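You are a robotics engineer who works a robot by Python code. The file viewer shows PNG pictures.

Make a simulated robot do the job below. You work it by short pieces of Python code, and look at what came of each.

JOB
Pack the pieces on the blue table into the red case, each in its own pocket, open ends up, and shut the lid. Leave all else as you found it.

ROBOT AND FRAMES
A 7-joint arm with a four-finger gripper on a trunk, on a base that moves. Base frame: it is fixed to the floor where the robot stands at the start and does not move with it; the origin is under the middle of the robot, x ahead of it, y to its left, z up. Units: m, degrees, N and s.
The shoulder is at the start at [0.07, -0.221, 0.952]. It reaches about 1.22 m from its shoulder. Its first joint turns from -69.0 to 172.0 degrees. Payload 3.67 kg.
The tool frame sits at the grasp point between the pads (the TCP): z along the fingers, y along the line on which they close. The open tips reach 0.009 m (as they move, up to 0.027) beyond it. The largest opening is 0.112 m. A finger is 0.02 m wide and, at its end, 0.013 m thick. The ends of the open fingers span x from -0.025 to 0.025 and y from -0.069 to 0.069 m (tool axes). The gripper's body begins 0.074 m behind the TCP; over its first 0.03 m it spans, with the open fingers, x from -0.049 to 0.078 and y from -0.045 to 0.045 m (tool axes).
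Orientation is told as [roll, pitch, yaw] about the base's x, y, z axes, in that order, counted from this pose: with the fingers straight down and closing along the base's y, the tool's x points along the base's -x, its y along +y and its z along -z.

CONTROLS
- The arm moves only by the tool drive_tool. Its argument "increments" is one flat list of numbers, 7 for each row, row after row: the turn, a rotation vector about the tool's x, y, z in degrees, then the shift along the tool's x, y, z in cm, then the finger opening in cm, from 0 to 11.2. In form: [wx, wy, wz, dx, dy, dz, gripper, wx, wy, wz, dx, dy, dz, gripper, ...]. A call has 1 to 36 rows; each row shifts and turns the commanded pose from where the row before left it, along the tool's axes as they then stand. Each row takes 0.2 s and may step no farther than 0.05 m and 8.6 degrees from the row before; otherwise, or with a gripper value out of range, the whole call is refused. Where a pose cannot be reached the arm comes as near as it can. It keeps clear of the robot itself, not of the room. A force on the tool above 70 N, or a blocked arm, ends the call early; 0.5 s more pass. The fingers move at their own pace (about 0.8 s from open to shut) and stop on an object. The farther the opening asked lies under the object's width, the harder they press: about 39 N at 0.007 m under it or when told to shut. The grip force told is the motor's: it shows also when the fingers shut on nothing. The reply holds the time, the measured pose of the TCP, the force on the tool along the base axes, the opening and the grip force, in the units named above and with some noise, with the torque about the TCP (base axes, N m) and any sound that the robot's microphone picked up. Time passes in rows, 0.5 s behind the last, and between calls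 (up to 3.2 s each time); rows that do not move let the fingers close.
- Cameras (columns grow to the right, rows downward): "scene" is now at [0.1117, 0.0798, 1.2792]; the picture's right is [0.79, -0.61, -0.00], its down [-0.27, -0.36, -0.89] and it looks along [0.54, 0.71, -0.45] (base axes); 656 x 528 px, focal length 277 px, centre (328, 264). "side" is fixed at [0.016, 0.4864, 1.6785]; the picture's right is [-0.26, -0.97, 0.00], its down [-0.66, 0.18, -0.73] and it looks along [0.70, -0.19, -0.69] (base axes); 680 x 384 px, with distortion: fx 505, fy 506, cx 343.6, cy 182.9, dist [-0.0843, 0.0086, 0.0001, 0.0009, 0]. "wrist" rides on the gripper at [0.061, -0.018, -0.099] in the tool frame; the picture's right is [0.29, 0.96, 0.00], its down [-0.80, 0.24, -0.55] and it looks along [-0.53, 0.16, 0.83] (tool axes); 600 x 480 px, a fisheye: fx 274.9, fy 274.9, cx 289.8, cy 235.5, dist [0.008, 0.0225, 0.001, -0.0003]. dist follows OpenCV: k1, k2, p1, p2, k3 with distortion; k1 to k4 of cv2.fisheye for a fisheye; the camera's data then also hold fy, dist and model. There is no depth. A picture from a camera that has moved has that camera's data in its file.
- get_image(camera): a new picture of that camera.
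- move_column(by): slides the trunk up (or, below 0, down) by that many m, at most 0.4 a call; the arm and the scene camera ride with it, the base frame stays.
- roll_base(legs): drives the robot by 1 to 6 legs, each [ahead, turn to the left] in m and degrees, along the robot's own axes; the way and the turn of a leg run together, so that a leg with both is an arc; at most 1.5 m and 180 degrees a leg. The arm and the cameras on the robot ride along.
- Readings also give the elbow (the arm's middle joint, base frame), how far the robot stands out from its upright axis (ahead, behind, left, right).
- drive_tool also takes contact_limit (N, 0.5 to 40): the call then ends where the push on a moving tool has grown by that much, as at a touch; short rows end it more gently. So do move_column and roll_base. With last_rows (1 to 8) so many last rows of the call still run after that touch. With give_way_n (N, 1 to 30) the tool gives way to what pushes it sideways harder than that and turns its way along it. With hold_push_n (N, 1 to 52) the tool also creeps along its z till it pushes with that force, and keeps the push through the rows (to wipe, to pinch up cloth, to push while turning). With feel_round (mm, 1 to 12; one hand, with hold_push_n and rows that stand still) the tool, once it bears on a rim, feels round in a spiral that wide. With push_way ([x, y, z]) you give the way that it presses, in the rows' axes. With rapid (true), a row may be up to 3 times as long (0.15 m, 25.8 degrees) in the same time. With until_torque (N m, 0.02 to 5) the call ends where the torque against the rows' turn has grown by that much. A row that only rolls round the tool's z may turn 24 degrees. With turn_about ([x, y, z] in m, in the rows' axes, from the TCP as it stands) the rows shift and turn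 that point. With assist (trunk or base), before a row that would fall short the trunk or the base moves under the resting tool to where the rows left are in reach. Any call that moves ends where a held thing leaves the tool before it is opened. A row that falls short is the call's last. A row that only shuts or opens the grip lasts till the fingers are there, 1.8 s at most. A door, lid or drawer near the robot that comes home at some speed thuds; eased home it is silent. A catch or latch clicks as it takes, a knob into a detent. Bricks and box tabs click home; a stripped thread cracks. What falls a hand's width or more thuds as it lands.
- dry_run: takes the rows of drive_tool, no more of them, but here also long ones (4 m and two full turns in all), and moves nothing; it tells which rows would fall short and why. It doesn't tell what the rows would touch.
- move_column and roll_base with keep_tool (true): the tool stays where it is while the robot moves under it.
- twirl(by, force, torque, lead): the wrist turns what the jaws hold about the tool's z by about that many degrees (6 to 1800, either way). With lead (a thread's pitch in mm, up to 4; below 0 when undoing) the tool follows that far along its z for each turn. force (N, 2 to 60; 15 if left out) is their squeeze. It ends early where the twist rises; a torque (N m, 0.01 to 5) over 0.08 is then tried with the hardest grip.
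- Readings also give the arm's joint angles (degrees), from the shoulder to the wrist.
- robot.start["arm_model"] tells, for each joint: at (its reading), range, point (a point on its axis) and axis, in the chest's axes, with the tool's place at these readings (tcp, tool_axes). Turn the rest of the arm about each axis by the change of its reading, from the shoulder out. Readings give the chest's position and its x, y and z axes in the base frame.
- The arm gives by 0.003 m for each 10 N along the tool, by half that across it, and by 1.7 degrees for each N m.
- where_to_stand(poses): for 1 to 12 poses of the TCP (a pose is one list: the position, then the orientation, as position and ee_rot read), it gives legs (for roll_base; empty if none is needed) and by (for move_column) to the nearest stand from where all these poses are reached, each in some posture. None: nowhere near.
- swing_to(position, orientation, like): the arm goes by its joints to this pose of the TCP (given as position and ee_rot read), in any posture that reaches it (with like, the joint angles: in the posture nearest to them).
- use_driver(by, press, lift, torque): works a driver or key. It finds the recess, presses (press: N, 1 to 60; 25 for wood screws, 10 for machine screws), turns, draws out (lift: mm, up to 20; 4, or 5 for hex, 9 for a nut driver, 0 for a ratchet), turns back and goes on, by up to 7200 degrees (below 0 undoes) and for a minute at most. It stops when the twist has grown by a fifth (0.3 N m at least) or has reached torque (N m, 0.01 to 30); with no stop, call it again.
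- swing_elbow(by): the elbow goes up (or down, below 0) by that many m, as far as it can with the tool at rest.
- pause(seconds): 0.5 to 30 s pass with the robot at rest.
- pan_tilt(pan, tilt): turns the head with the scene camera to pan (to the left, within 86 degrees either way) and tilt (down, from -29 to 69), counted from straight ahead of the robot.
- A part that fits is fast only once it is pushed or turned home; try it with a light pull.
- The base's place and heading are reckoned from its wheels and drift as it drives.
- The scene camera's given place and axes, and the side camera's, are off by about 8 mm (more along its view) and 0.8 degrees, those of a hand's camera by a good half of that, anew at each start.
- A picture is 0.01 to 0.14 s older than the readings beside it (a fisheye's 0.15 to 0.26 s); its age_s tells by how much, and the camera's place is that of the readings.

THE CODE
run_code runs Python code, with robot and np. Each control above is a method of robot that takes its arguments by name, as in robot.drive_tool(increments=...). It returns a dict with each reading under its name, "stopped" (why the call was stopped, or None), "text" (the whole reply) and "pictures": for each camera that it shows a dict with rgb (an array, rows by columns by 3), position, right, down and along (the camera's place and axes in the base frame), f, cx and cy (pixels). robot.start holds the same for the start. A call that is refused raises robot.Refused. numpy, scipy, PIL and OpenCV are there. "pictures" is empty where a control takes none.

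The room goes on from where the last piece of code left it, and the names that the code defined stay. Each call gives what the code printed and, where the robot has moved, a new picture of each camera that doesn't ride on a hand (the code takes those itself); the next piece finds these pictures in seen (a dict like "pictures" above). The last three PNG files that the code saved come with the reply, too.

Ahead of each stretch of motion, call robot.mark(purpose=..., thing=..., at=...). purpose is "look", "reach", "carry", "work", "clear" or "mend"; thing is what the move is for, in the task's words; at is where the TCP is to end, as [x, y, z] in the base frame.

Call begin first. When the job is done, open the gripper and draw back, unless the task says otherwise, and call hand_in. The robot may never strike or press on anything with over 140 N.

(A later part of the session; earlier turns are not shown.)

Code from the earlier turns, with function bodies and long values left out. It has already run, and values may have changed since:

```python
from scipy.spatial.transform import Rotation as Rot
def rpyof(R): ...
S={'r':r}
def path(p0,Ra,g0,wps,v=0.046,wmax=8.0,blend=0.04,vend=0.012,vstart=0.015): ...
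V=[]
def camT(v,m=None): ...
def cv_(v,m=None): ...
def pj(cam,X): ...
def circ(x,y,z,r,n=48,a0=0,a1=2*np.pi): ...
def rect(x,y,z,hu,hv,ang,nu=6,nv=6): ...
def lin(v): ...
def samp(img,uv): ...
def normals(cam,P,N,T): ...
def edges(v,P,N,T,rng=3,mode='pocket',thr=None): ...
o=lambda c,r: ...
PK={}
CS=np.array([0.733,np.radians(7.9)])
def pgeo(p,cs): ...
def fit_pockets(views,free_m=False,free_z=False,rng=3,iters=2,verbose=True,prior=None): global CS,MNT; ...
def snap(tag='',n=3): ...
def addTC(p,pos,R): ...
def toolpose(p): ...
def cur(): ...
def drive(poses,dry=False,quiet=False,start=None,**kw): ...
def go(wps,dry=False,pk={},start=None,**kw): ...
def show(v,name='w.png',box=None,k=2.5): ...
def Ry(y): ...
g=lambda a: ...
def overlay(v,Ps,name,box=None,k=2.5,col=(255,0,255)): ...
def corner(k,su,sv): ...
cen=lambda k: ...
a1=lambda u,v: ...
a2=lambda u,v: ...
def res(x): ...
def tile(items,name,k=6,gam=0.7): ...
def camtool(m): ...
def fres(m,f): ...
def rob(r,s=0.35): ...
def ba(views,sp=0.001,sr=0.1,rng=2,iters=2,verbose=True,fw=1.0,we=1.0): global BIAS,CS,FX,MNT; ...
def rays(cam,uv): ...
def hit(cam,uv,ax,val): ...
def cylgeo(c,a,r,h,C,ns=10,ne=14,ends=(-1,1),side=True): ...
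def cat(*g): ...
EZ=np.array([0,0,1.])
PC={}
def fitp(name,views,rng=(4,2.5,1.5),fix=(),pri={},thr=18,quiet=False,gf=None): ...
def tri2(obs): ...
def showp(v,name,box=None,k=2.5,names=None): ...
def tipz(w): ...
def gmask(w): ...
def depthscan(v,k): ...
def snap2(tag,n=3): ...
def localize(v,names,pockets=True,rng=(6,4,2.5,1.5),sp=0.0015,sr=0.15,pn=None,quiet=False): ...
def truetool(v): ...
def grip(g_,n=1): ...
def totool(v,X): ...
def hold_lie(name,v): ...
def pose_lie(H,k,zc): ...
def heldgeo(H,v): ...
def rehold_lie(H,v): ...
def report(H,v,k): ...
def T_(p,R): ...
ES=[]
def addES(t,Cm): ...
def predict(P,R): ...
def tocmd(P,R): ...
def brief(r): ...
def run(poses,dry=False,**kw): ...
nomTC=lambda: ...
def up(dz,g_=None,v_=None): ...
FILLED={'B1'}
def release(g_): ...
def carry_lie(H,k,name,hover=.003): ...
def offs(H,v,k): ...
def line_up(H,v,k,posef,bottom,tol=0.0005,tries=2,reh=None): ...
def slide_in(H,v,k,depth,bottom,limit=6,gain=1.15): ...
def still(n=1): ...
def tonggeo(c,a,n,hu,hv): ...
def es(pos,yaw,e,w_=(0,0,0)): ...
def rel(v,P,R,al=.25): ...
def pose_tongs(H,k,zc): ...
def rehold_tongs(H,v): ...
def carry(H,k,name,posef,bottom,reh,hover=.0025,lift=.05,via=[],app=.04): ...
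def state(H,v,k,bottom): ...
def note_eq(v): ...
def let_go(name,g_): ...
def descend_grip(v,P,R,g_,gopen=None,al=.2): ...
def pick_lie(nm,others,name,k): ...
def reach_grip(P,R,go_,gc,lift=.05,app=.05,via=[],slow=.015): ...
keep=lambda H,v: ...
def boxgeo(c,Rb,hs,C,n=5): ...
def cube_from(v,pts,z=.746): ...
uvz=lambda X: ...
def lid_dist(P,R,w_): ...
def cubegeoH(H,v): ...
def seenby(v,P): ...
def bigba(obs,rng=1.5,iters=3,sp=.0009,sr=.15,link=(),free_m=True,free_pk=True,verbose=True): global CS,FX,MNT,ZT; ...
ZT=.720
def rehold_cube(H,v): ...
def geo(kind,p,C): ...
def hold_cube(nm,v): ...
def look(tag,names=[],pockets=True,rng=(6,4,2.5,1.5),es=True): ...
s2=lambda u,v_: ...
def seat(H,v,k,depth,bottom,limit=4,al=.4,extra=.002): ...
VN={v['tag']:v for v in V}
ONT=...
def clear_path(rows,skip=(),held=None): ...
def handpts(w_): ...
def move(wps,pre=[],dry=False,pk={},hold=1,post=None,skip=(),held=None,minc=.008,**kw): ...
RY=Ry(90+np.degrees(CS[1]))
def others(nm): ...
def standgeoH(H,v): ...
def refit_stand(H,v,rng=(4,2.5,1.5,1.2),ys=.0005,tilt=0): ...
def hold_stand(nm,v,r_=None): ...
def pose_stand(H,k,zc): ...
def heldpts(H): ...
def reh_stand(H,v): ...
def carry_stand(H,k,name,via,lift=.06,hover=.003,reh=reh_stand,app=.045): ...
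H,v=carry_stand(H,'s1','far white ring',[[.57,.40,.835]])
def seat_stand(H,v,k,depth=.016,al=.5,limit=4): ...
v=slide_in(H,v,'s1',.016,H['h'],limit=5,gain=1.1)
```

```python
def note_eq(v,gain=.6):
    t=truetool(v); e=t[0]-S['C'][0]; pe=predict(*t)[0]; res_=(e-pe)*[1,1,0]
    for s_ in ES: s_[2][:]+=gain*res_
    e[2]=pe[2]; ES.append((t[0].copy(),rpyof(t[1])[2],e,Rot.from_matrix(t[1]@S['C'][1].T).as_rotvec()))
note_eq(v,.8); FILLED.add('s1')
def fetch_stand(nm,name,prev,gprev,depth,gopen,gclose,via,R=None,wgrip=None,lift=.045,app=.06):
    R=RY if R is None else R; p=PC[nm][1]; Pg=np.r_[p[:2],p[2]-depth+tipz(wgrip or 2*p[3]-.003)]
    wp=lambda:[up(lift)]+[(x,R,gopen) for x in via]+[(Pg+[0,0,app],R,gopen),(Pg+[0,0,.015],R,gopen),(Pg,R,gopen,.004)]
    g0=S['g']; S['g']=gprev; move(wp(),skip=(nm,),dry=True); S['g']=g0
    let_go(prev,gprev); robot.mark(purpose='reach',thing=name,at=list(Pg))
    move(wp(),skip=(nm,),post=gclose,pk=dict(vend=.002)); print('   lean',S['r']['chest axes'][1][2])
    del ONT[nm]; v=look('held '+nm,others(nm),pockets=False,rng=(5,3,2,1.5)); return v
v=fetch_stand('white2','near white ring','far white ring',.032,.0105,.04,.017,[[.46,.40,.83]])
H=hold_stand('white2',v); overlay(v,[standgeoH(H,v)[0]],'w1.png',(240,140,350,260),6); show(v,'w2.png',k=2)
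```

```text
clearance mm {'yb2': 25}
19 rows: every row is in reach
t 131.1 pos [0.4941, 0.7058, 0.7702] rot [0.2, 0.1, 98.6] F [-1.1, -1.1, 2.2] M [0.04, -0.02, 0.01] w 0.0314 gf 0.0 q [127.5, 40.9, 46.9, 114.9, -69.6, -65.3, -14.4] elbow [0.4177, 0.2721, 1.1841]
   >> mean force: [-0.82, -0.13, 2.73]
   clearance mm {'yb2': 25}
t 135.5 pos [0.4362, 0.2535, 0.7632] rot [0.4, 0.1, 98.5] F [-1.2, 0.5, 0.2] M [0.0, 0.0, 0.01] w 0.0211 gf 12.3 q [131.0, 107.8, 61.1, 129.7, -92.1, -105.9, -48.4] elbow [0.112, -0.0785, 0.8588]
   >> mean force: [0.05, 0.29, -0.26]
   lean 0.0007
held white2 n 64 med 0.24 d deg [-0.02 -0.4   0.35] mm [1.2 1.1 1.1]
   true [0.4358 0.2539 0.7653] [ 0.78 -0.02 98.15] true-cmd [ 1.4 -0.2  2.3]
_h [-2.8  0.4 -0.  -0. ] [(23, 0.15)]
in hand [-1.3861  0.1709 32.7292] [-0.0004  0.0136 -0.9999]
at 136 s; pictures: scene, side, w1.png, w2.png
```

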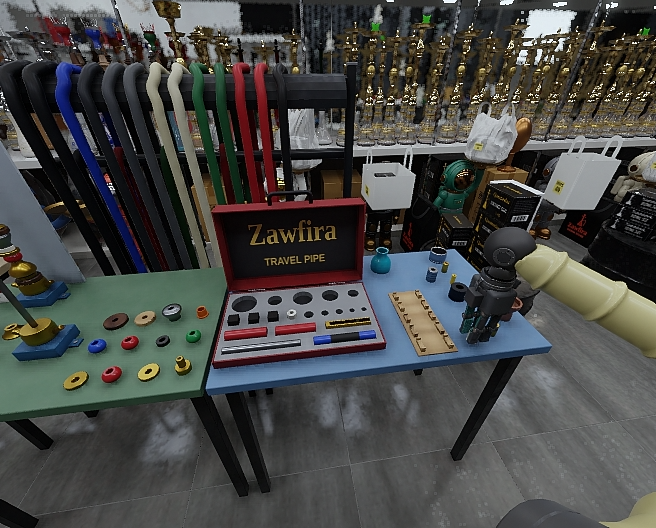

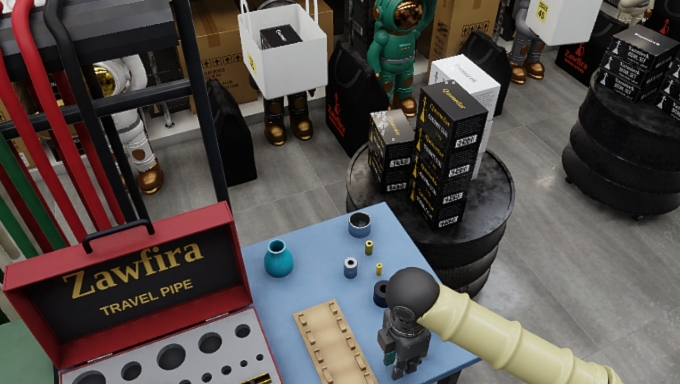

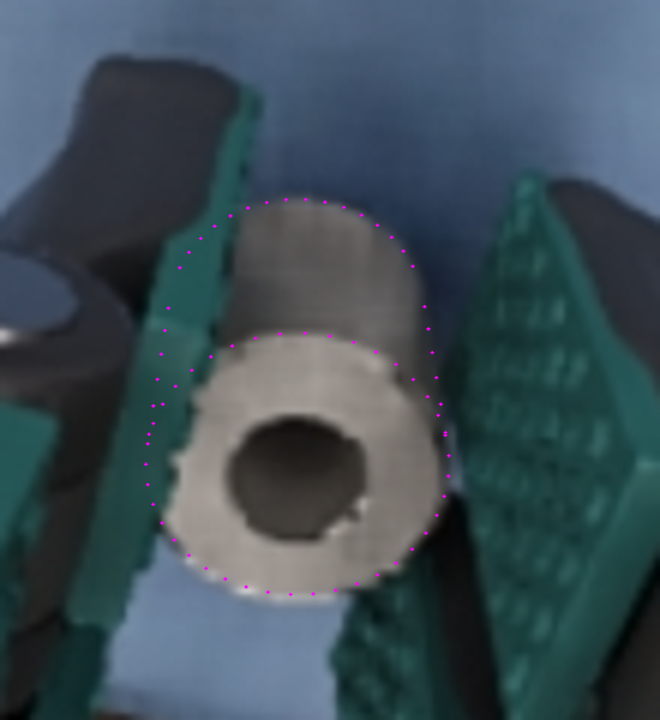

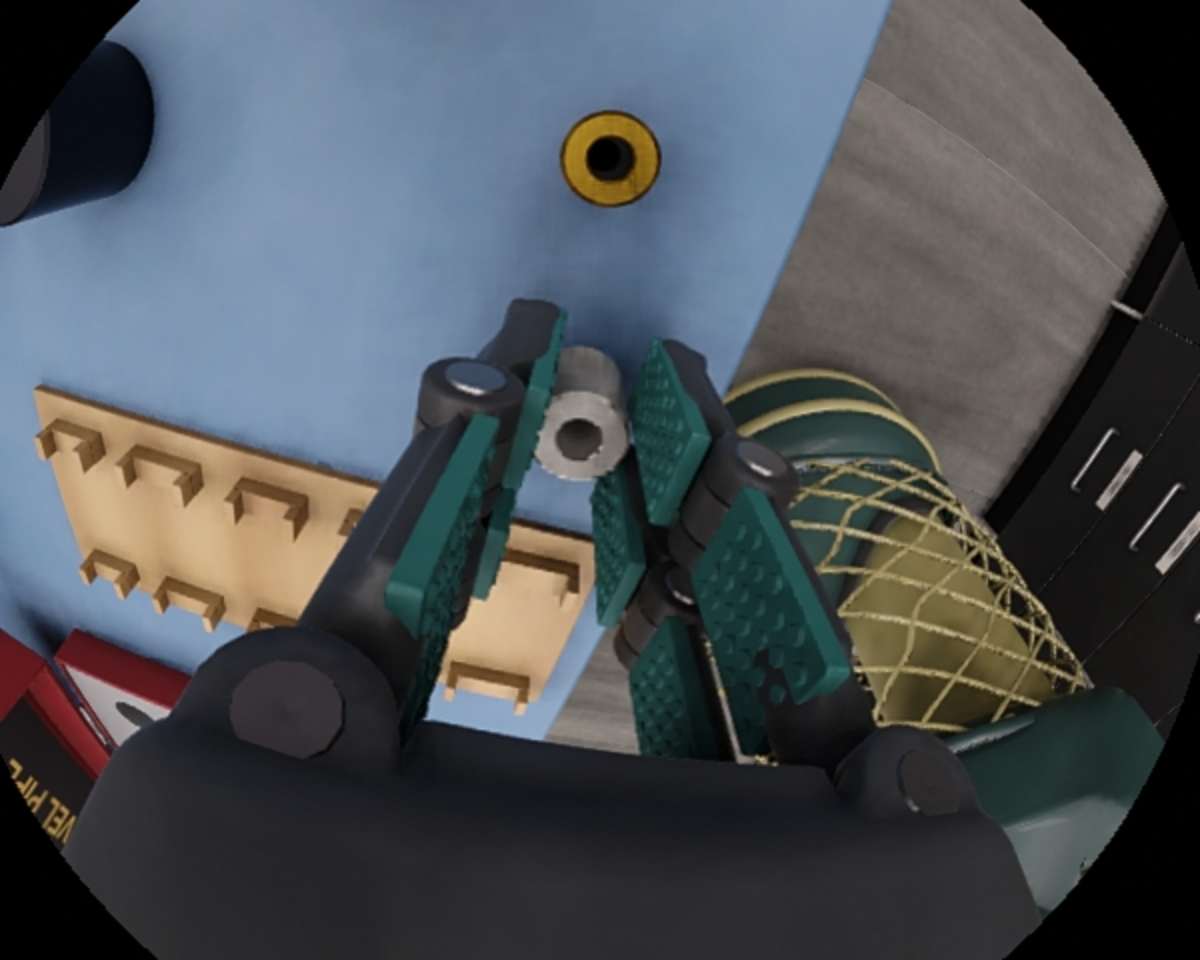

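```python
ES.pop()
def refit_V(H,v,rng=(4,2.5,1.5,1.2),x0=-.0003,zs=.002):
    def mk(p): return dict(H,c=p.copy())
    PC['_h']=('x',H['c'].copy()); p=fitp('_h',[v],rng=rng,gf=lambda p,C:standgeoH(mk(p),v),pri={0:(x0,.00005),1:(-.0001,.0001),2:(H['c'][2],zs)}); del PC['_h']; return mk(p)
def hold_V(nm,v,r_=None):
    p=PC[nm][1]; h=(p[2]-ZT)/2; z=(v['tcp'][2]+toolpose(v)[0][2])/2
    H=dict(name=nm,c=np.array([-.0003,-.0001,z-ZT-h]),n=np.array([0,0,-1.]),a=np.array([-1.,0,0]),r=r_ or p[3],h=h); print('by height',H['c'][2]*1000); return refit_V(H,v)
H=hold_V('white2',v)
vy=v; fitp('yb2',[VN['pre cube3'],vy],rng=(3,2,1.5),fix=(2,4))
reh_V=lambda H,v:refit_V(H,v,rng=(2,1.5,1.2))
H,v=carry_stand(H,'s2','near white ring',[[.46,.40,.83]],reh=reh_V)
d,h=offs(H,v,'s2')
if np.linalg.norm(d)<.003: v,dep=seat_stand(H,v,'s2',al=.7)
```

```text
by height 31.01652627624185
_h [-0.3 -0.1 29.9] [(26, 0.21)]
yb2 [456.8 195.7 754.3   8.4 718.6] [(40, 0.33), (42, 0.16)]
   clearance mm {'yb2': 25}
t 139.2 pos [0.5009, 0.6611, 0.7897] rot [0.2, 0.1, 98.6] F [1.2, 0.4, -0.2] M [-0.04, -0.01, -0.01] w 0.0211 gf 18.4 q [117.9, 52.2, 62.3, 116.8, -77.1, -78.3, -13.9] elbow [0.4194, 0.1987, 1.1014]
over s2 n 178 med 0.07 d deg [-0.04  0.03 -0.01] mm [-1.6 -1.2  1.2]
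   true [0.5014 0.6623 0.7914] [ 0.02  0.07 98.49] true-cmd [ 2.8 -1.2  2. ]
_h [-0.3 -0.1 29.9] [(25, 0.16)]
held vs s2 : du 0.82 dv -0.10 mm, middle over foam 19.2 mm axis [-0.0027  1.     -0.0012]
   predicted eq [ 1.9358 -1.2507 -0.2094]
   correction [-0.57 -0.   -0.  ]
t 141.0 pos [0.5007, 0.6633, 0.7818] rot [0.3, 0.2, 98.6] F [-1.8, -2.0, -0.1] M [-0.07, 0.08, 0.01] w 0.0211 gf 18.3 q [117.6, 51.8, 61.6, 116.9, -77.5, -77.6, -13.6] elbow [0.4238, 0.2008, 1.1022]
   >> stopped in row 6: the force on the tool changed by as much as was asked; the commanded pose now lies on the row's line, as far along as the tool got
in s2 n 175 med 0.07 d deg [ 0.12  0.01 -0.  ] mm [ 0.1 -0.4 -0.2]
   true [0.5005 0.6635 0.7809] [ 0.12  0.24 98.49] true-cmd [ 2.5  0.  -0.2]
held vs s2 : du 0.08 dv 1.12 mm, middle over foam 8.7 mm axis [-0.0027  1.     -0.0043]
   depth in pocket 5.3 mm, tips over foam 11.4 mm
at 141 s; pictures: scene, side, w1.png, w2.png
```

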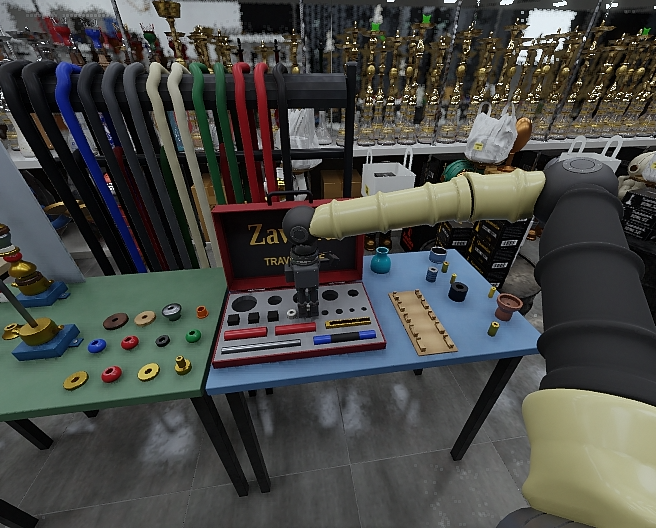

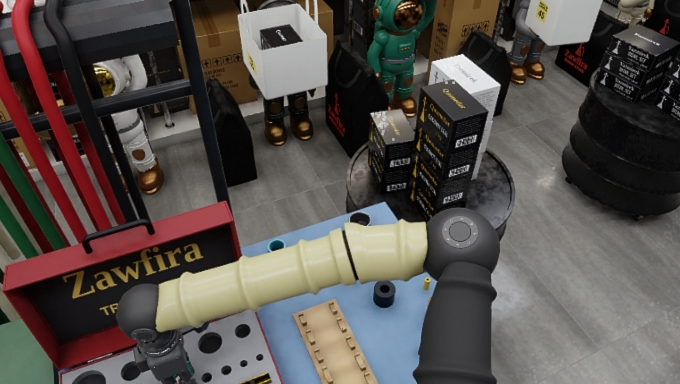

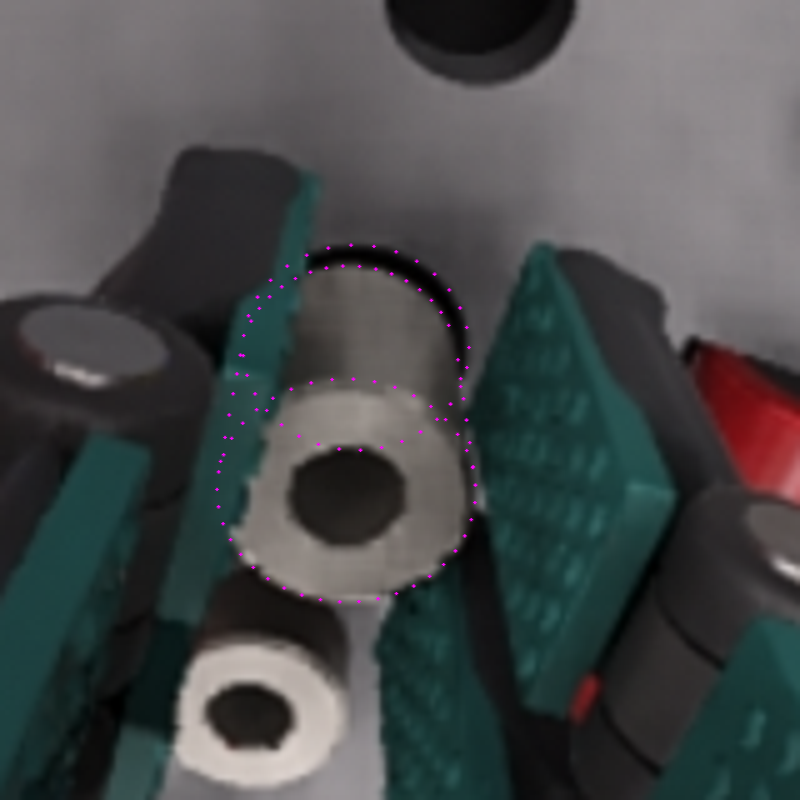

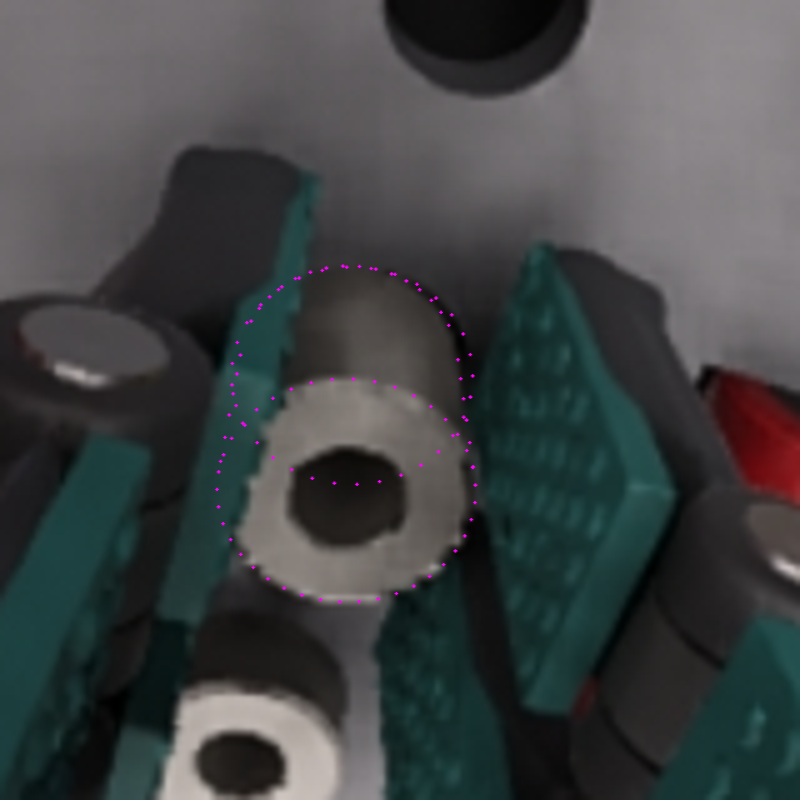

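```python
def finish(H,v,k,depth,bottom,limit=7,gain=.8):
    d,h=offs(H,v,k); dz=h-bottom+depth+.0015; p0,R=S['C']; n=max(1,int(np.ceil(dz/.0035)))
    run([(p0-d*gain-[0,0,.0005],R,S['g'])]+[(p0-d*gain-[0,0,dz*(i+1)/n],R,S['g']) for i in range(n)],contact_limit=limit)
    v=look('in '+k,rng=(4,2.5,1.5),es=False); return v,state(H,v,k,bottom)
v,dep=finish(H,v,'s2',.015,H['h']); show(v,'w1.png',k=2)
```

```text
t 142.3 pos [0.5008, 0.6614, 0.7719] rot [0.2, 0.0, 98.6] F [-0.3, -0.7, 3.7] M [-0.04, 0.03, 0.0] w 0.0211 gf 18.4 q [117.2, 52.0, 61.0, 117.2, -78.3, -76.7, -13.5] elbow [0.425, 0.1971, 1.0983]
in s2 n 174 med 0.06 d deg [ 0.01  0.05 -0.  ] mm [ 1.5 -0.9  0.2]
   true [0.5007 0.6617 0.773 ] [ 0.01  0.05 98.49] true-cmd [ 2.6 -0.8  3.1]
held vs s2 : du 0.01 dv -0.50 mm, middle over foam 0.8 mm axis [-0.0027  1.     -0.0009]
   depth in pocket 13.2 mm, tips over foam 3.5 mm
at 142 s; pictures: scene, side, w1.png
```

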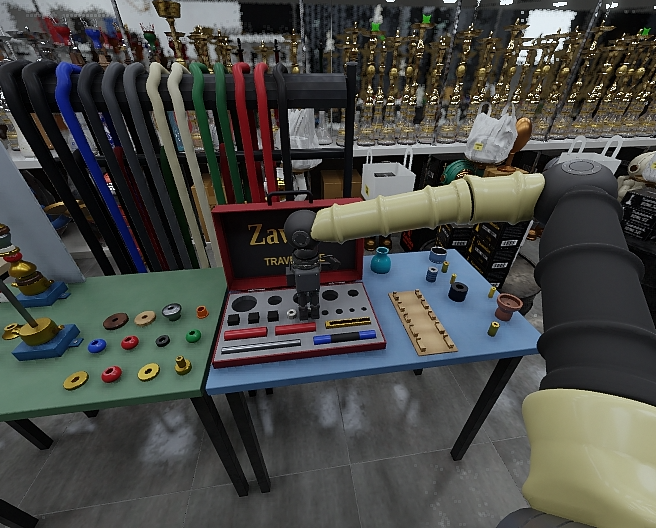

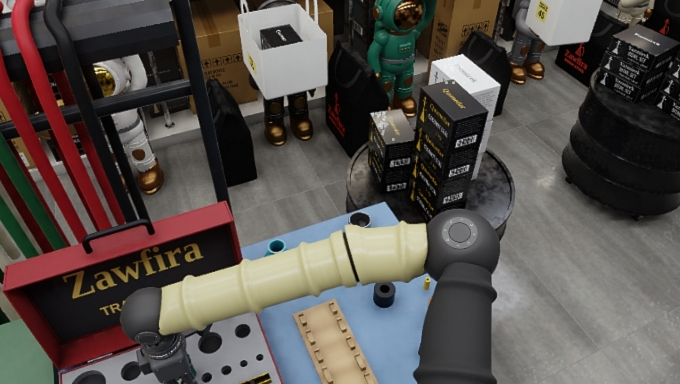

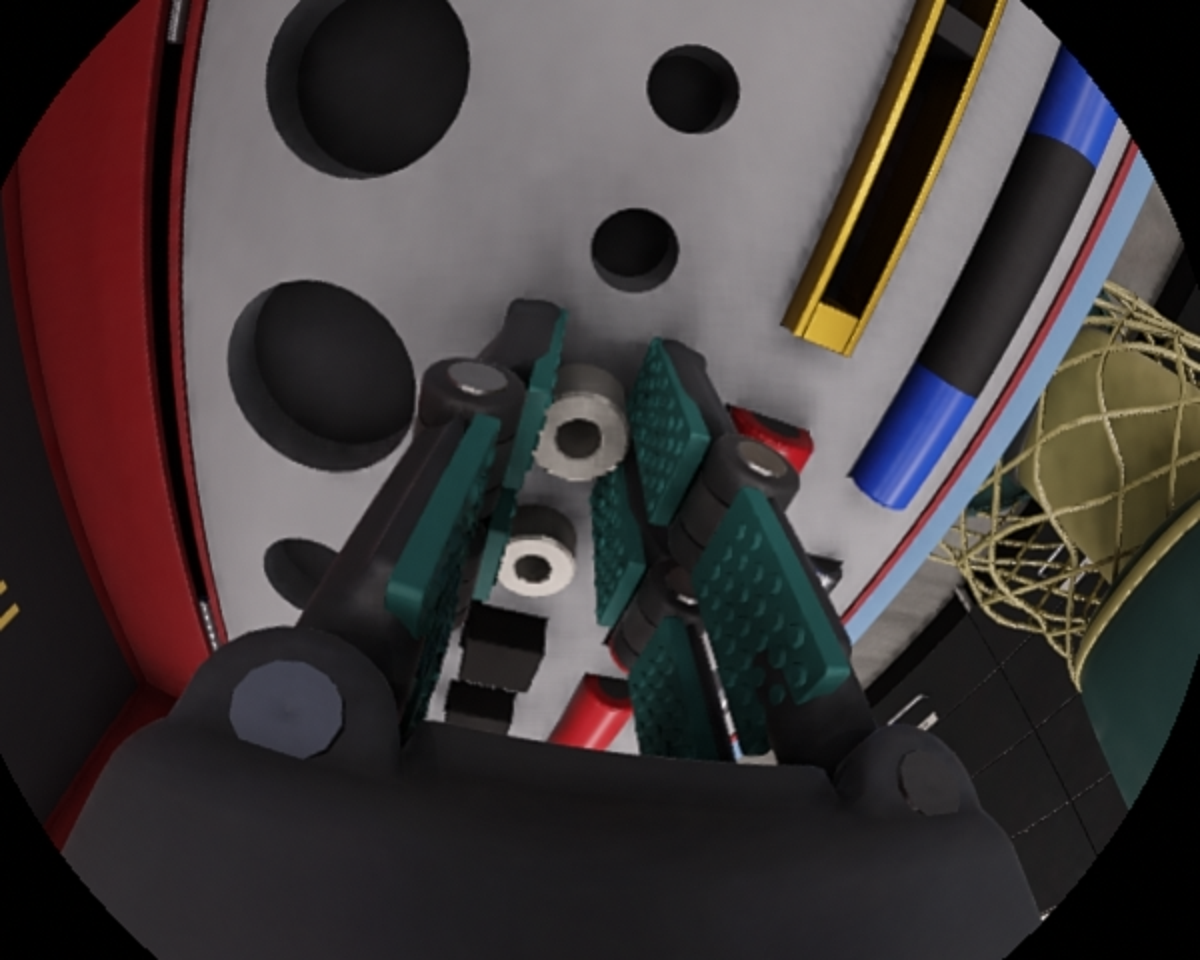

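```python
note_eq(v); FILLED.add('s2')
def fetch_stand(nm,name,prev,gprev,depth,gopen,gclose,via,R=None,wgrip=None,lift=.045,app=.06,fixr=True):
    R=RY if R is None else R; p=PC[nm][1]; Pg=np.r_[p[:2],p[2]-depth+tipz(wgrip or 2*p[3]-.003)]
    wp=lambda:[up(lift)]+[(x,R,gopen) for x in via]+[(Pg+[0,0,app],R,gopen),(Pg+[0,0,.015],R,gopen),(Pg,R,gopen,.004)]
    g0=S['g']; S['g']=gprev; move(wp(),skip=(nm,),dry=True); S['g']=g0
    let_go(prev,gprev); robot.mark(purpose='reach',thing=name,at=list(Pg))
    move(wp(),skip=(nm,),pk=dict(vend=.002)); print('   lean',S['r']['chest axes'][1][2])
    v=snap2('at '+nm); v['d']=np.r_[0,0,0,(v['tcp']-toolpose(v)[0])*.5]; S['v']=v
    localize(v,others(nm)+[nm],False,rng=(6,4,2.5,1.5),sp=.0008,sr=.08); t=truetool(v); addES(t,S['C'])
    p=fitp(nm,[v],rng=(3,2,1.5),fix=(2,3,4)); off=np.r_[p[:2]-t[0][:2],0]; print('   true',t[0],'true-cmd',np.round((t[0]-S['C'][0])*1000,1),'piece off the middle mm',off*1000,'dz',(t[0][2]-Pg[2])*1000)
    assert np.linalg.norm(off)<.005
    P1=S['C'][0]+(off*.8 if np.linalg.norm(off)>.001 else 0)
    run(([(P1,S['C'][1],gopen)] if np.linalg.norm(off)>.001 else [])+[(P1,S['C'][1],gclose)])
    del ONT[nm]; v2=snap2('held '+nm); v2['d']=np.r_[0,0,0,(v2['tcp']-toolpose(v2)[0])*.5]; S['v']=v2; return v2
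v=fetch_stand('yb1','far brass tube','near white ring',.032,.016,.034,.009,[[.57,.40,.84]],app=.065)
H=hold_V('yb1',v); overlay(v,[standgeoH(H,v)[0]],'w1.png',(240,140,350,260),7); show(V[-2],'w2.png',k=2)
```

```text
clearance mm {'ys1': 27, 'diff': 23, 'cup': 14}
20 rows: every row is in reach
t 142.9 pos [0.5003, 0.663, 0.7707] rot [0.1, 0.0, 98.6] F [0.1, -1.6, 3.2] M [-0.01, -0.01, 0.01] w 0.0323 gf 0.1 q [117.2, 51.9, 61.0, 117.2, -78.3, -76.6, -13.4] elbow [0.4243, 0.2017, 1.0994]
   >> mean force: [-0.06, -0.58, 2.81]
   clearance mm {'ys1': 27, 'diff': 23, 'cup': 14}
t 147.5 pos [0.733, 0.2217, 0.7681] rot [0.3, 0.2, 98.5] F [-0.4, 0.5, -0.9] M [0.0, 0.02, -0.04] w 0.0341 gf 0.0 q [123.8, 78.2, 53.4, 85.5, -83.5, -87.5, -68.1] elbow [0.2998, 0.0147, 1.014]
   lean 0.0046
at yb1 n 182 med 0.26 d deg [-0.05  0.09  0.14] mm [-0.3  1.2 -1.3]
yb1 [732.1 222.  754.3   8.4 718.6] [(42, 0.35)]
   true [0.7322 0.2229 0.7679] true-cmd [-0.6 -0.2  2. ] piece off the middle mm [-0.0916 -0.9178  0.    ] dz 2.6310154668044428
t 148.9 pos [0.7321, 0.2218, 0.7682] rot [0.3, 0.0, 98.5] F [0.0, 0.7, 0.1] M [0.0, -0.02, 0.01] w 0.0148 gf 23.0 q [124.1, 78.2, 53.5, 86.0, -83.6, -87.8, -67.6] elbow [0.2967, 0.0166, 1.0113]
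   >> mean force: [0.15, -0.03, 0.11]
by height 32.30739114774972
_h [-0.3 -0.1 31.7] [(16, 0.24)]
at 149 s; pictures: scene, side, w1.png, w2.png
```

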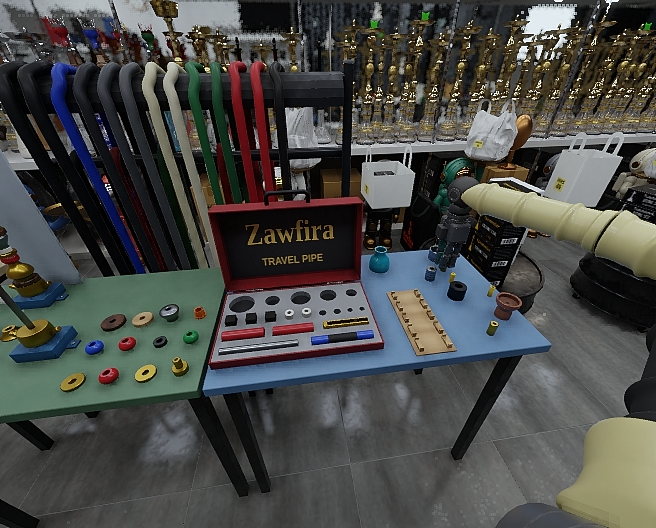

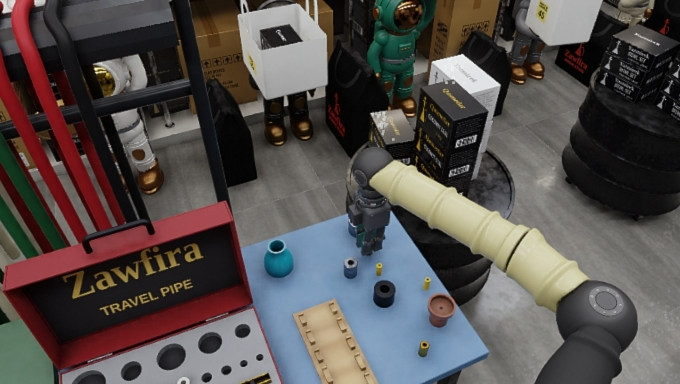

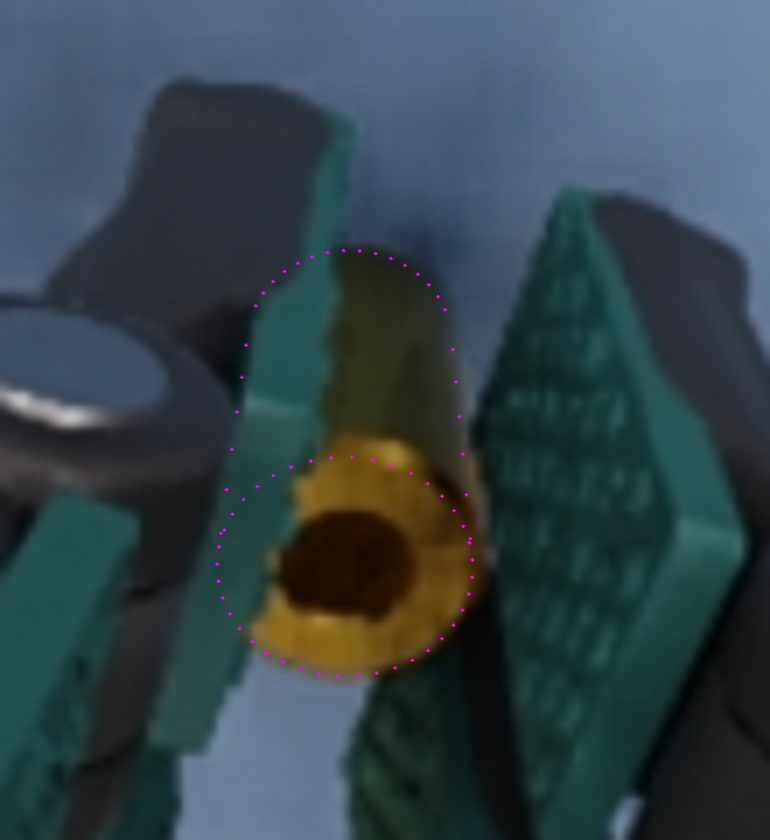

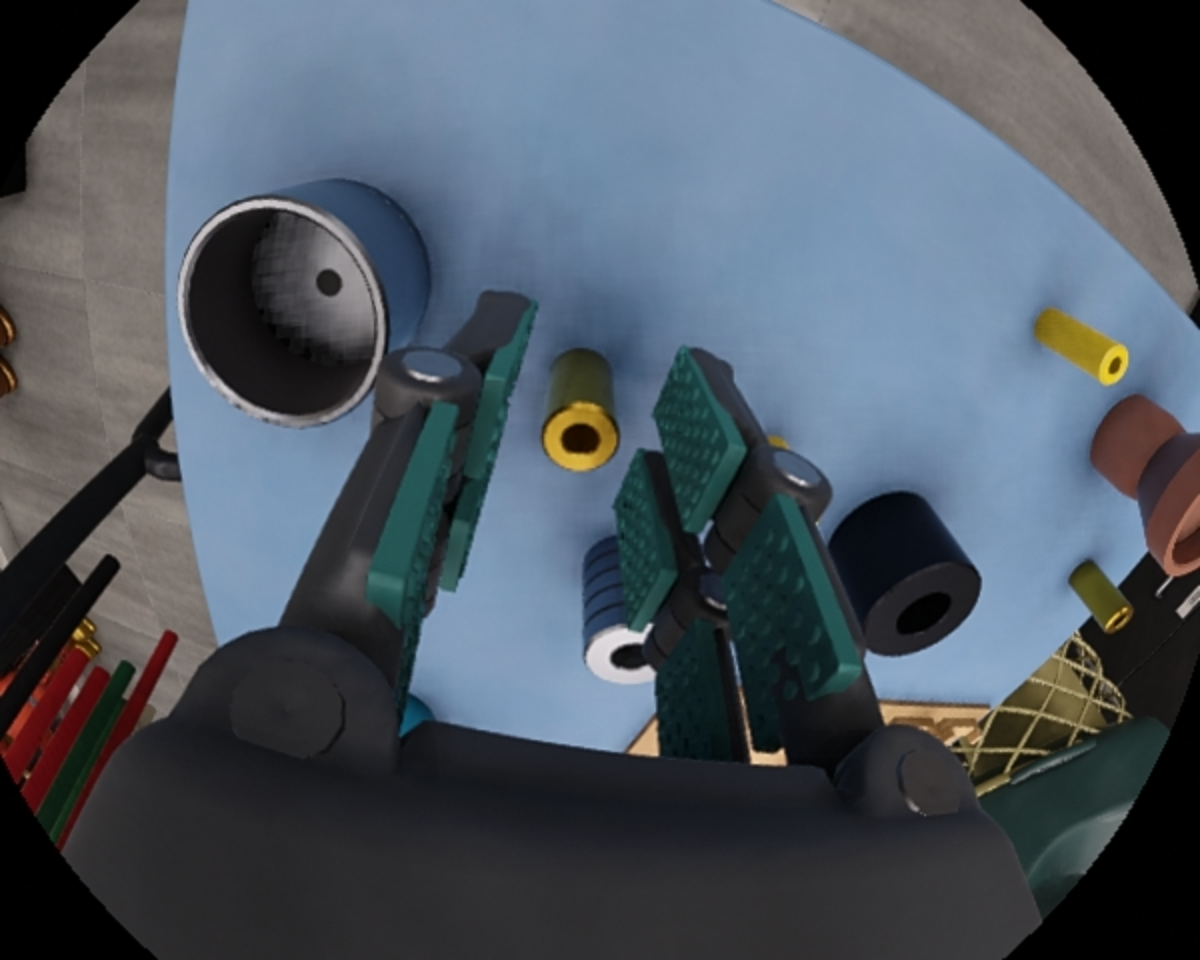

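```python
H.update(r=.0089,h=.0175); H['c'][2]=.0322; H=refit_V(H,v,rng=(2,1.5,1.2)); overlay(v,[standgeoH(H,v)[0]],'w3.png',(240,140,350,260),6)
def place_stand(H,k,name,via,reh=reh_V,depth=.015,**kw):
    H,v=carry_stand(H,k,name,via,reh=reh,**kw); d,h=offs(H,v,k)
    assert np.linalg.norm(d)<.0035
    v,dep=seat_stand(H,v,k,depth=depth,al=.7,limit=5)
    if .003<dep<depth-.004: v,dep=finish(H,v,k,depth,H['h'])
    return H,v,dep
H,v,dep=place_stand(H,'s3','far brass tube',[[.57,.39,.845]],lift=.07)
```

```text
_h [-0.3 -0.1 32.2] [(18, 0.36)]
   clearance mm {'diff': 26, 'cup': 27}
t 153.8 pos [0.5051, 0.6185, 0.7961] rot [0.4, 0.1, 98.6] F [-0.7, -0.1, 0.0] M [0.01, -0.02, 0.04] w 0.0148 gf 23.1 q [120.4, 56.9, 60.4, 118.5, -77.0, -79.7, -17.1] elbow [0.3979, 0.1555, 1.0953]
over s3 n 212 med 0.07 d deg [ 0.02 -0.04 -0.03] mm [ 0.  -0.6 -0.7]
   true [0.5053 0.6187 0.7958] [ 0.3   0.07 98.49] true-cmd [ 1.1 -1.8  0.7]
_h [-0.3 -0.1 33.1] [(18, 0.42)]
held vs s3 : du -1.75 dv -0.74 mm, middle over foam 20.5 mm axis [-0.0028  1.     -0.0012]
   predicted eq [ 2.5575 -0.8372 -0.1652]
   correction [ 1.18  0.71 -0.  ]
t 156.3 pos [0.508, 0.6193, 0.776] rot [0.4, 0.2, 98.6] F [-0.7, -1.8, 0.0] M [-0.01, 0.0, -0.01] w 0.0148 gf 22.6 q [118.5, 56.7, 60.2, 118.3, -78.6, -78.4, -16.7] elbow [0.4048, 0.1604, 1.0913]
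in s3 n 195 med 0.08 d deg [-0.06  0.   -0.05] mm [ 0.  -1.4 -0.6]
   true [0.5073 0.6201 0.7758] [ 0.3   0.08 98.51] true-cmd [ 1.9 -1.1  0.5]
held vs s3 : du 0.41 dv 0.36 mm, middle over foam 0.4 mm axis [-0.0031  1.     -0.0014]
   depth in pocket 17.1 mm, tips over foam 6.4 mm
at 156 s; pictures: scene, side, w3.png, w1.png, w2.png
```

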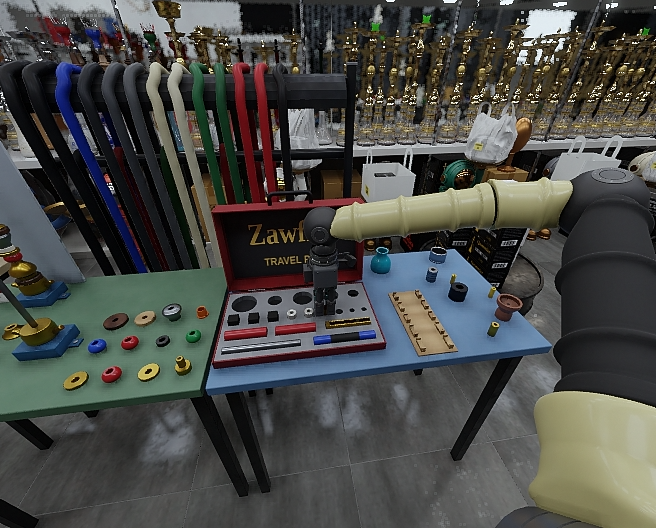

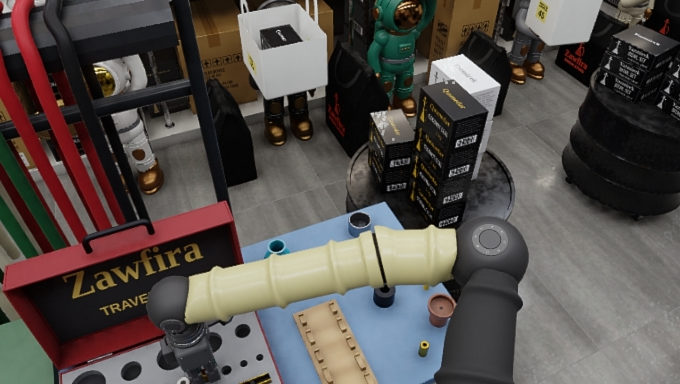

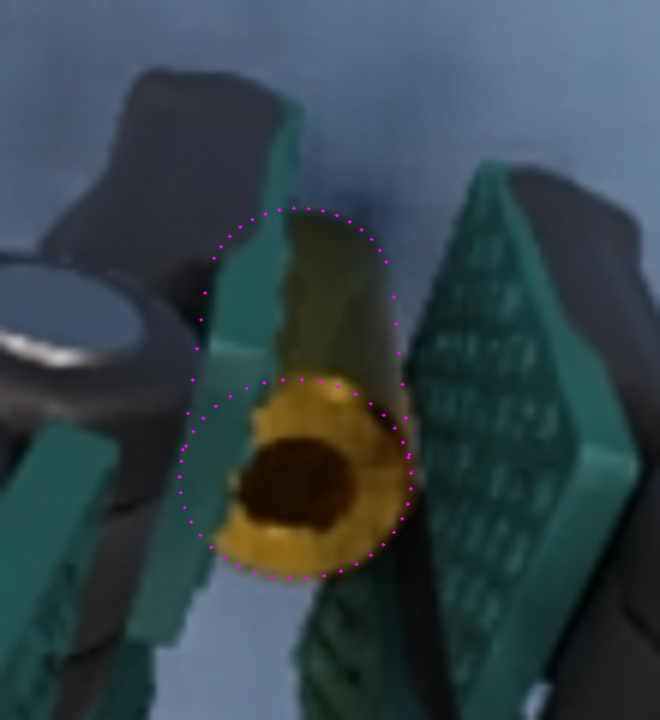

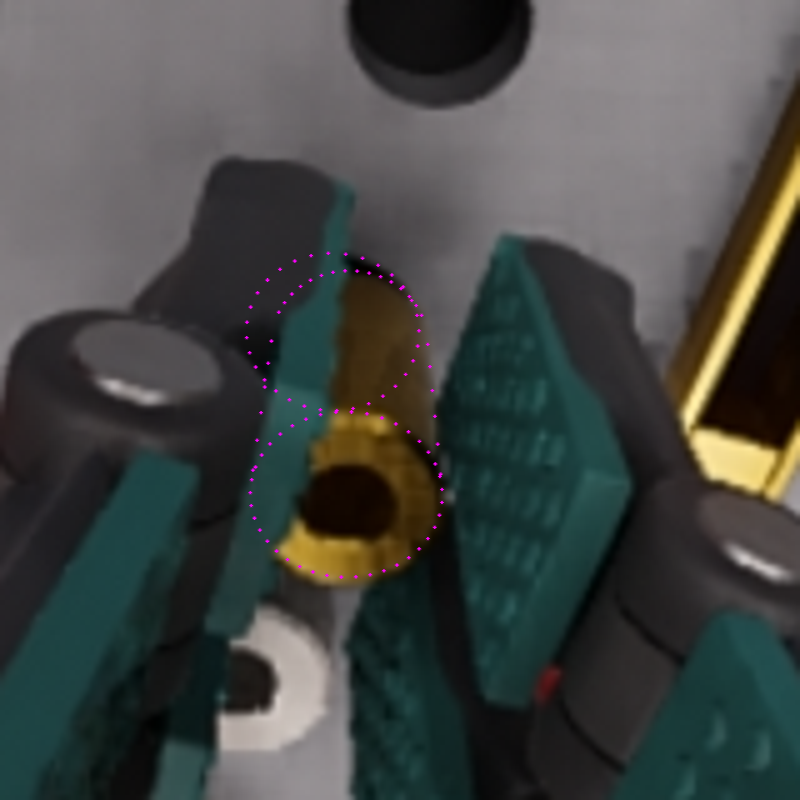

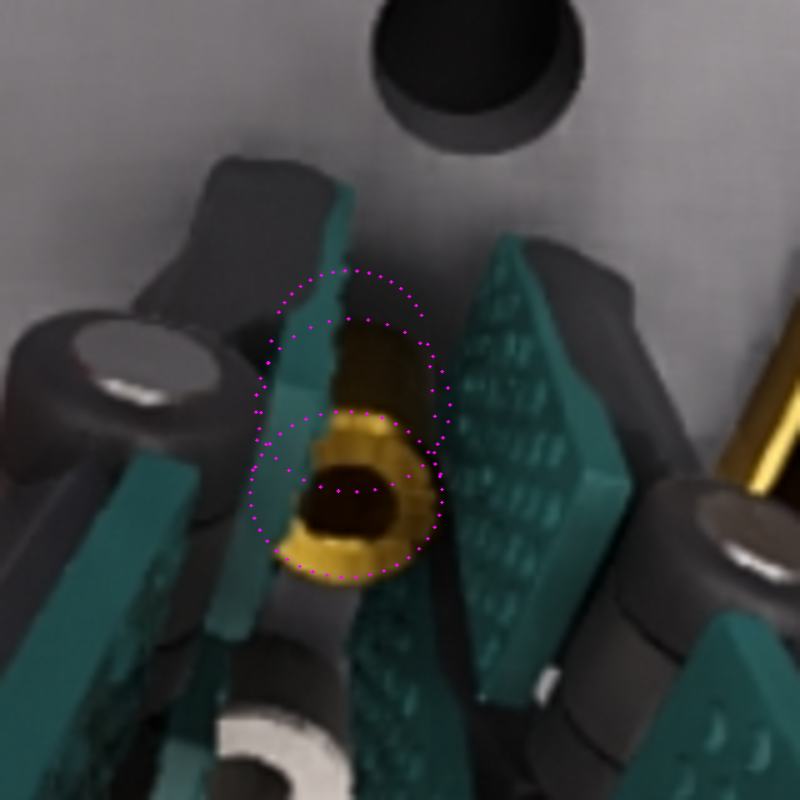

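```python
note_eq(v); FILLED.add('s3'); VN={v['tag']:v for v in V}
va,vb_=VN['pre cube3 b'],VN['at yb1']
X=hit(camT(va),[(535,168),(526,190),(546,163)],2,ZT); print(X)
_geo4=geo
def geo(kind,p,C):
    if kind=='foot': return cylgeo(np.array([p[0],p[1],ZT+.008]),EZ,p[2],.008,C,ns=4,ne=16,ends=(-1,))
    return _geo4(kind,p,C)
PC['bfoot']=('foot',np.r_[.516,.135,.019]); fitp('bfoot',[va,vb_],rng=(8,5,3,1.5))
c=PC['bfoot'][1]; PC['bowl']=('rim',np.r_[c[:2],.772,.031]); fitp('bowl',[va,vb_,VN['held cube3']],rng=(6,4,2,1.5),pri={0:(c[0],.0003),1:(c[1],.0003)})
fitp('cup',[vb_,V[1],VN['held white1']],rng=(8,5,3,1.5),pri={4:(ZT,.0002)})
overlay(va,[geo(*PC[n_],camT(va)[1])[0] for n_ in('bowl','bfoot')],'w1.png',(500,140,600,270),7)
overlay(vb_,[geo(*PC['cup'],camT(vb_)[1])[0]],'w2.png',(70,70,240,230),5)
PC['yb2'][1][2:4]=[.7536,.0089]; print(PC['yb2'])
```

```text
[[0.5369 0.1215 0.7186]
 [0.5371 0.142  0.7186]
 [0.5252 0.1147 0.7186]]
bfoot [519.4 134.9  19.2] [(24, 0.06), (24, 0.09)]
bowl [519.4 134.9 771.8  29.4] [(11, 0.4), (7, 0.67), (5, 1.23)]
cup [807.8 222.  758.9  27.1 718.4] [(22, 0.37), (34, 0.3), (16, 0.38)]
('stand', array([0.4568, 0.1957, 0.7536, 0.0089, 0.7186]))
at 156 s; pictures: w1.png, w2.png
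```

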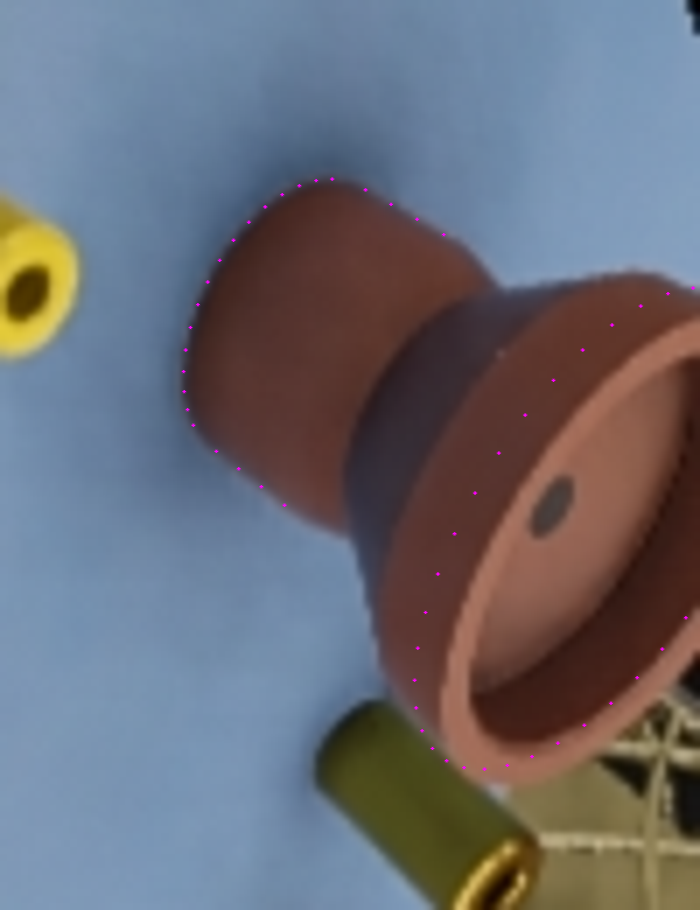

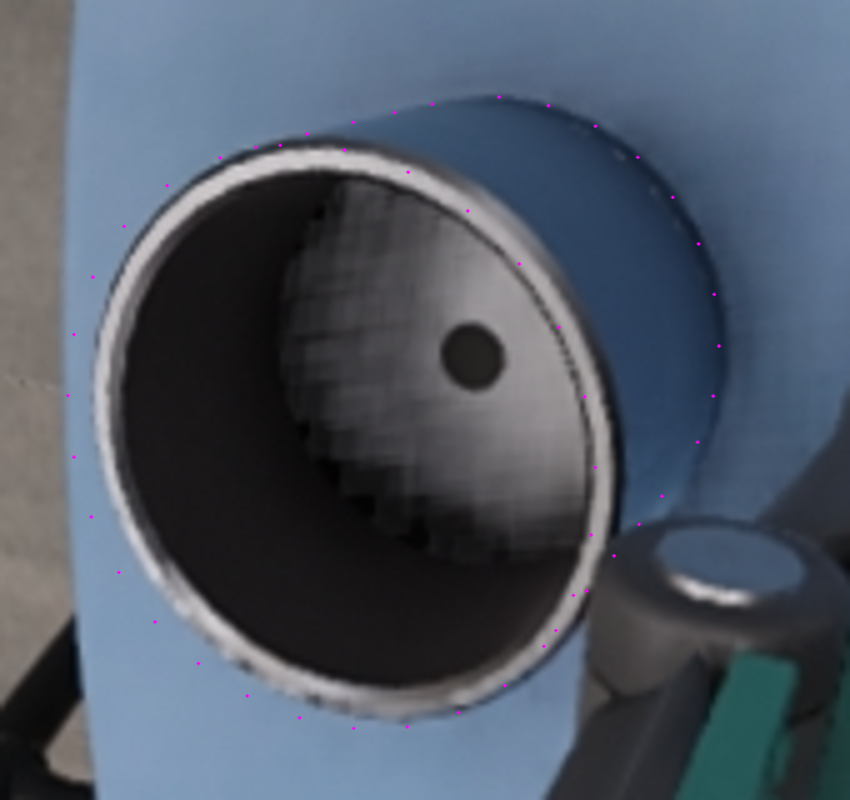

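```python
PC['cup'][1][:4]=[.807,.222,.7545,.0275]; fitp('cup',[vb_,V[1],VN['held white1']],rng=(2,1.5,1.2),pri={4:(ZT,.0002)})
PC['bowl'][1][2:]=[.778,.0305]; fitp('bowl',[va,vb_],rng=(3,2,1.5),thr=12,pri={0:(c[0],.0003),1:(c[1],.0003)}); ONT['bowl']=.032
v=fetch_stand('yb2','near brass tube','far brass tube',.027,.016,.032,.009,[[.47,.40,.84]],app=.065)
H=hold_V('yb2',v); overlay(v,[standgeoH(H,v)[0]],'w3.png',(240,140,350,260),6)
assert .012<S['r']['width']<.017
H,v,dep=place_stand(H,'s4','near brass tube',[[.47,.40,.835]],lift=.06,depth=.016)
```

```text
cup [807.2 221.8 754.4  27.2 718.5] [(31, 0.13), (38, 0.3), (12, 0.33)]
bowl [519.5 135.  776.   29. ] [(21, 0.1), (14, 0.1)]
   clearance mm {'bowl': 17}
18 rows: every row is in reach
t 156.8 pos [0.5084, 0.619, 0.7755] rot [-0.1, 0.2, 98.5] F [-0.2, 0.7, -0.7] M [0.01, 0.02, -0.04] w 0.0268 gf 0.2 q [118.6, 56.7, 60.0, 118.5, -79.2, -78.3, -16.5] elbow [0.4048, 0.1604, 1.0913]
   >> mean force: [-0.1, -0.67, 0.38]
   clearance mm {'bowl': 17}
t 160.6 pos [0.4561, 0.1955, 0.7664] rot [0.3, 0.1, 98.4] F [-0.4, 0.4, -0.3] M [0.03, 0.03, -0.02] w 0.0314 gf 0.1 q [122.5, 109.3, 70.0, 124.3, -92.4, -105.1, -56.6] elbow [0.0838, -0.0847, 0.8698]
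   lean 0.0017
at yb2 n 91 med 0.42 d deg [ 0.07 -0.09  0.12] mm [0.5 1.6 0.3]
yb2 [456.8 195.7 753.6   8.9 718.6] [(37, 0.31)]
   true [0.4565 0.1974 0.7676] true-cmd [0.1 0.2 3.1] piece off the middle mm [ 0.2928 -1.7132  0.    ] dz 2.873265565284777
t 161.2 pos [0.4574, 0.1944, 0.7677] rot [0.3, 0.0, 98.4] F [0.1, 0.1, -1.1] M [0.01, 0.03, -0.02] w 0.0153 gf 18.0 q [122.5, 109.3, 70.0, 124.0, -92.4, -105.1, -56.8] elbow [0.0874, -0.0842, 0.869]
by height 31.48761585185622
_h [-0.3 -0.1 31.7] [(17, 0.3)]
   clearance mm {'bowl': 24}
t 164.9 pos [0.5127, 0.5818, 0.7955] rot [0.0, -0.1, 98.1] F [-0.3, -0.6, -0.7] M [0.02, 0.01, 0.02] w 0.0148 gf 22.7 q [115.8, 62.7, 66.9, 119.4, -79.9, -84.4, -18.9] elbow [0.3874, 0.1209, 1.0574]
over s4 n 217 med 0.09 d deg [-0.02  0.03 -0.  ] mm [-1.  -2.3  1.1]
   true [0.5115 0.5809 0.7969] [-0.06 -0.06 98.05] true-cmd [ 1.1 -1.2  2.3]
_h [-0.3 -0.1 32.3] [(18, 0.24)]
held vs s4 : du -0.94 dv -0.01 mm, middle over foam 22.3 mm axis [0.0049 1.     0.0011]
   predicted eq [ 2.0051 -1.0114 -0.1131]
   correction [ 0.65  0.1  -0.  ]
t 167.5 pos [0.5117, 0.5804, 0.7754] rot [0.0, -0.2, 98.0] F [-0.1, 1.7, 1.8] M [0.05, 0.03, -0.03] w 0.0148 gf 22.8 q [114.8, 62.9, 65.6, 119.8, -81.3, -82.6, -18.7] elbow [0.3893, 0.1177, 1.0531]
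   >> stopped in row 9: the force on the tool changed by as much as was asked; the commanded pose now lies on the row's line, as far along as the tool got
in s4 n 207 med 0.10 d deg [ 0.05 -0.02 -0.04] mm [-0.5 -0.3 -0.4]
   true [0.5118 0.5805 0.775 ] [-0.08 -0.14 98.04] true-cmd [ 0.7 -1.7 -0.1]
held vs s4 : du -0.76 dv -0.44 mm, middle over foam 0.4 mm axis [0.0052 1.     0.0024]
   depth in pocket 17.1 mm, tips over foam 5.6 mm
at 168 s; pictures: scene, side, w3.png, w1.png, w2.png
```

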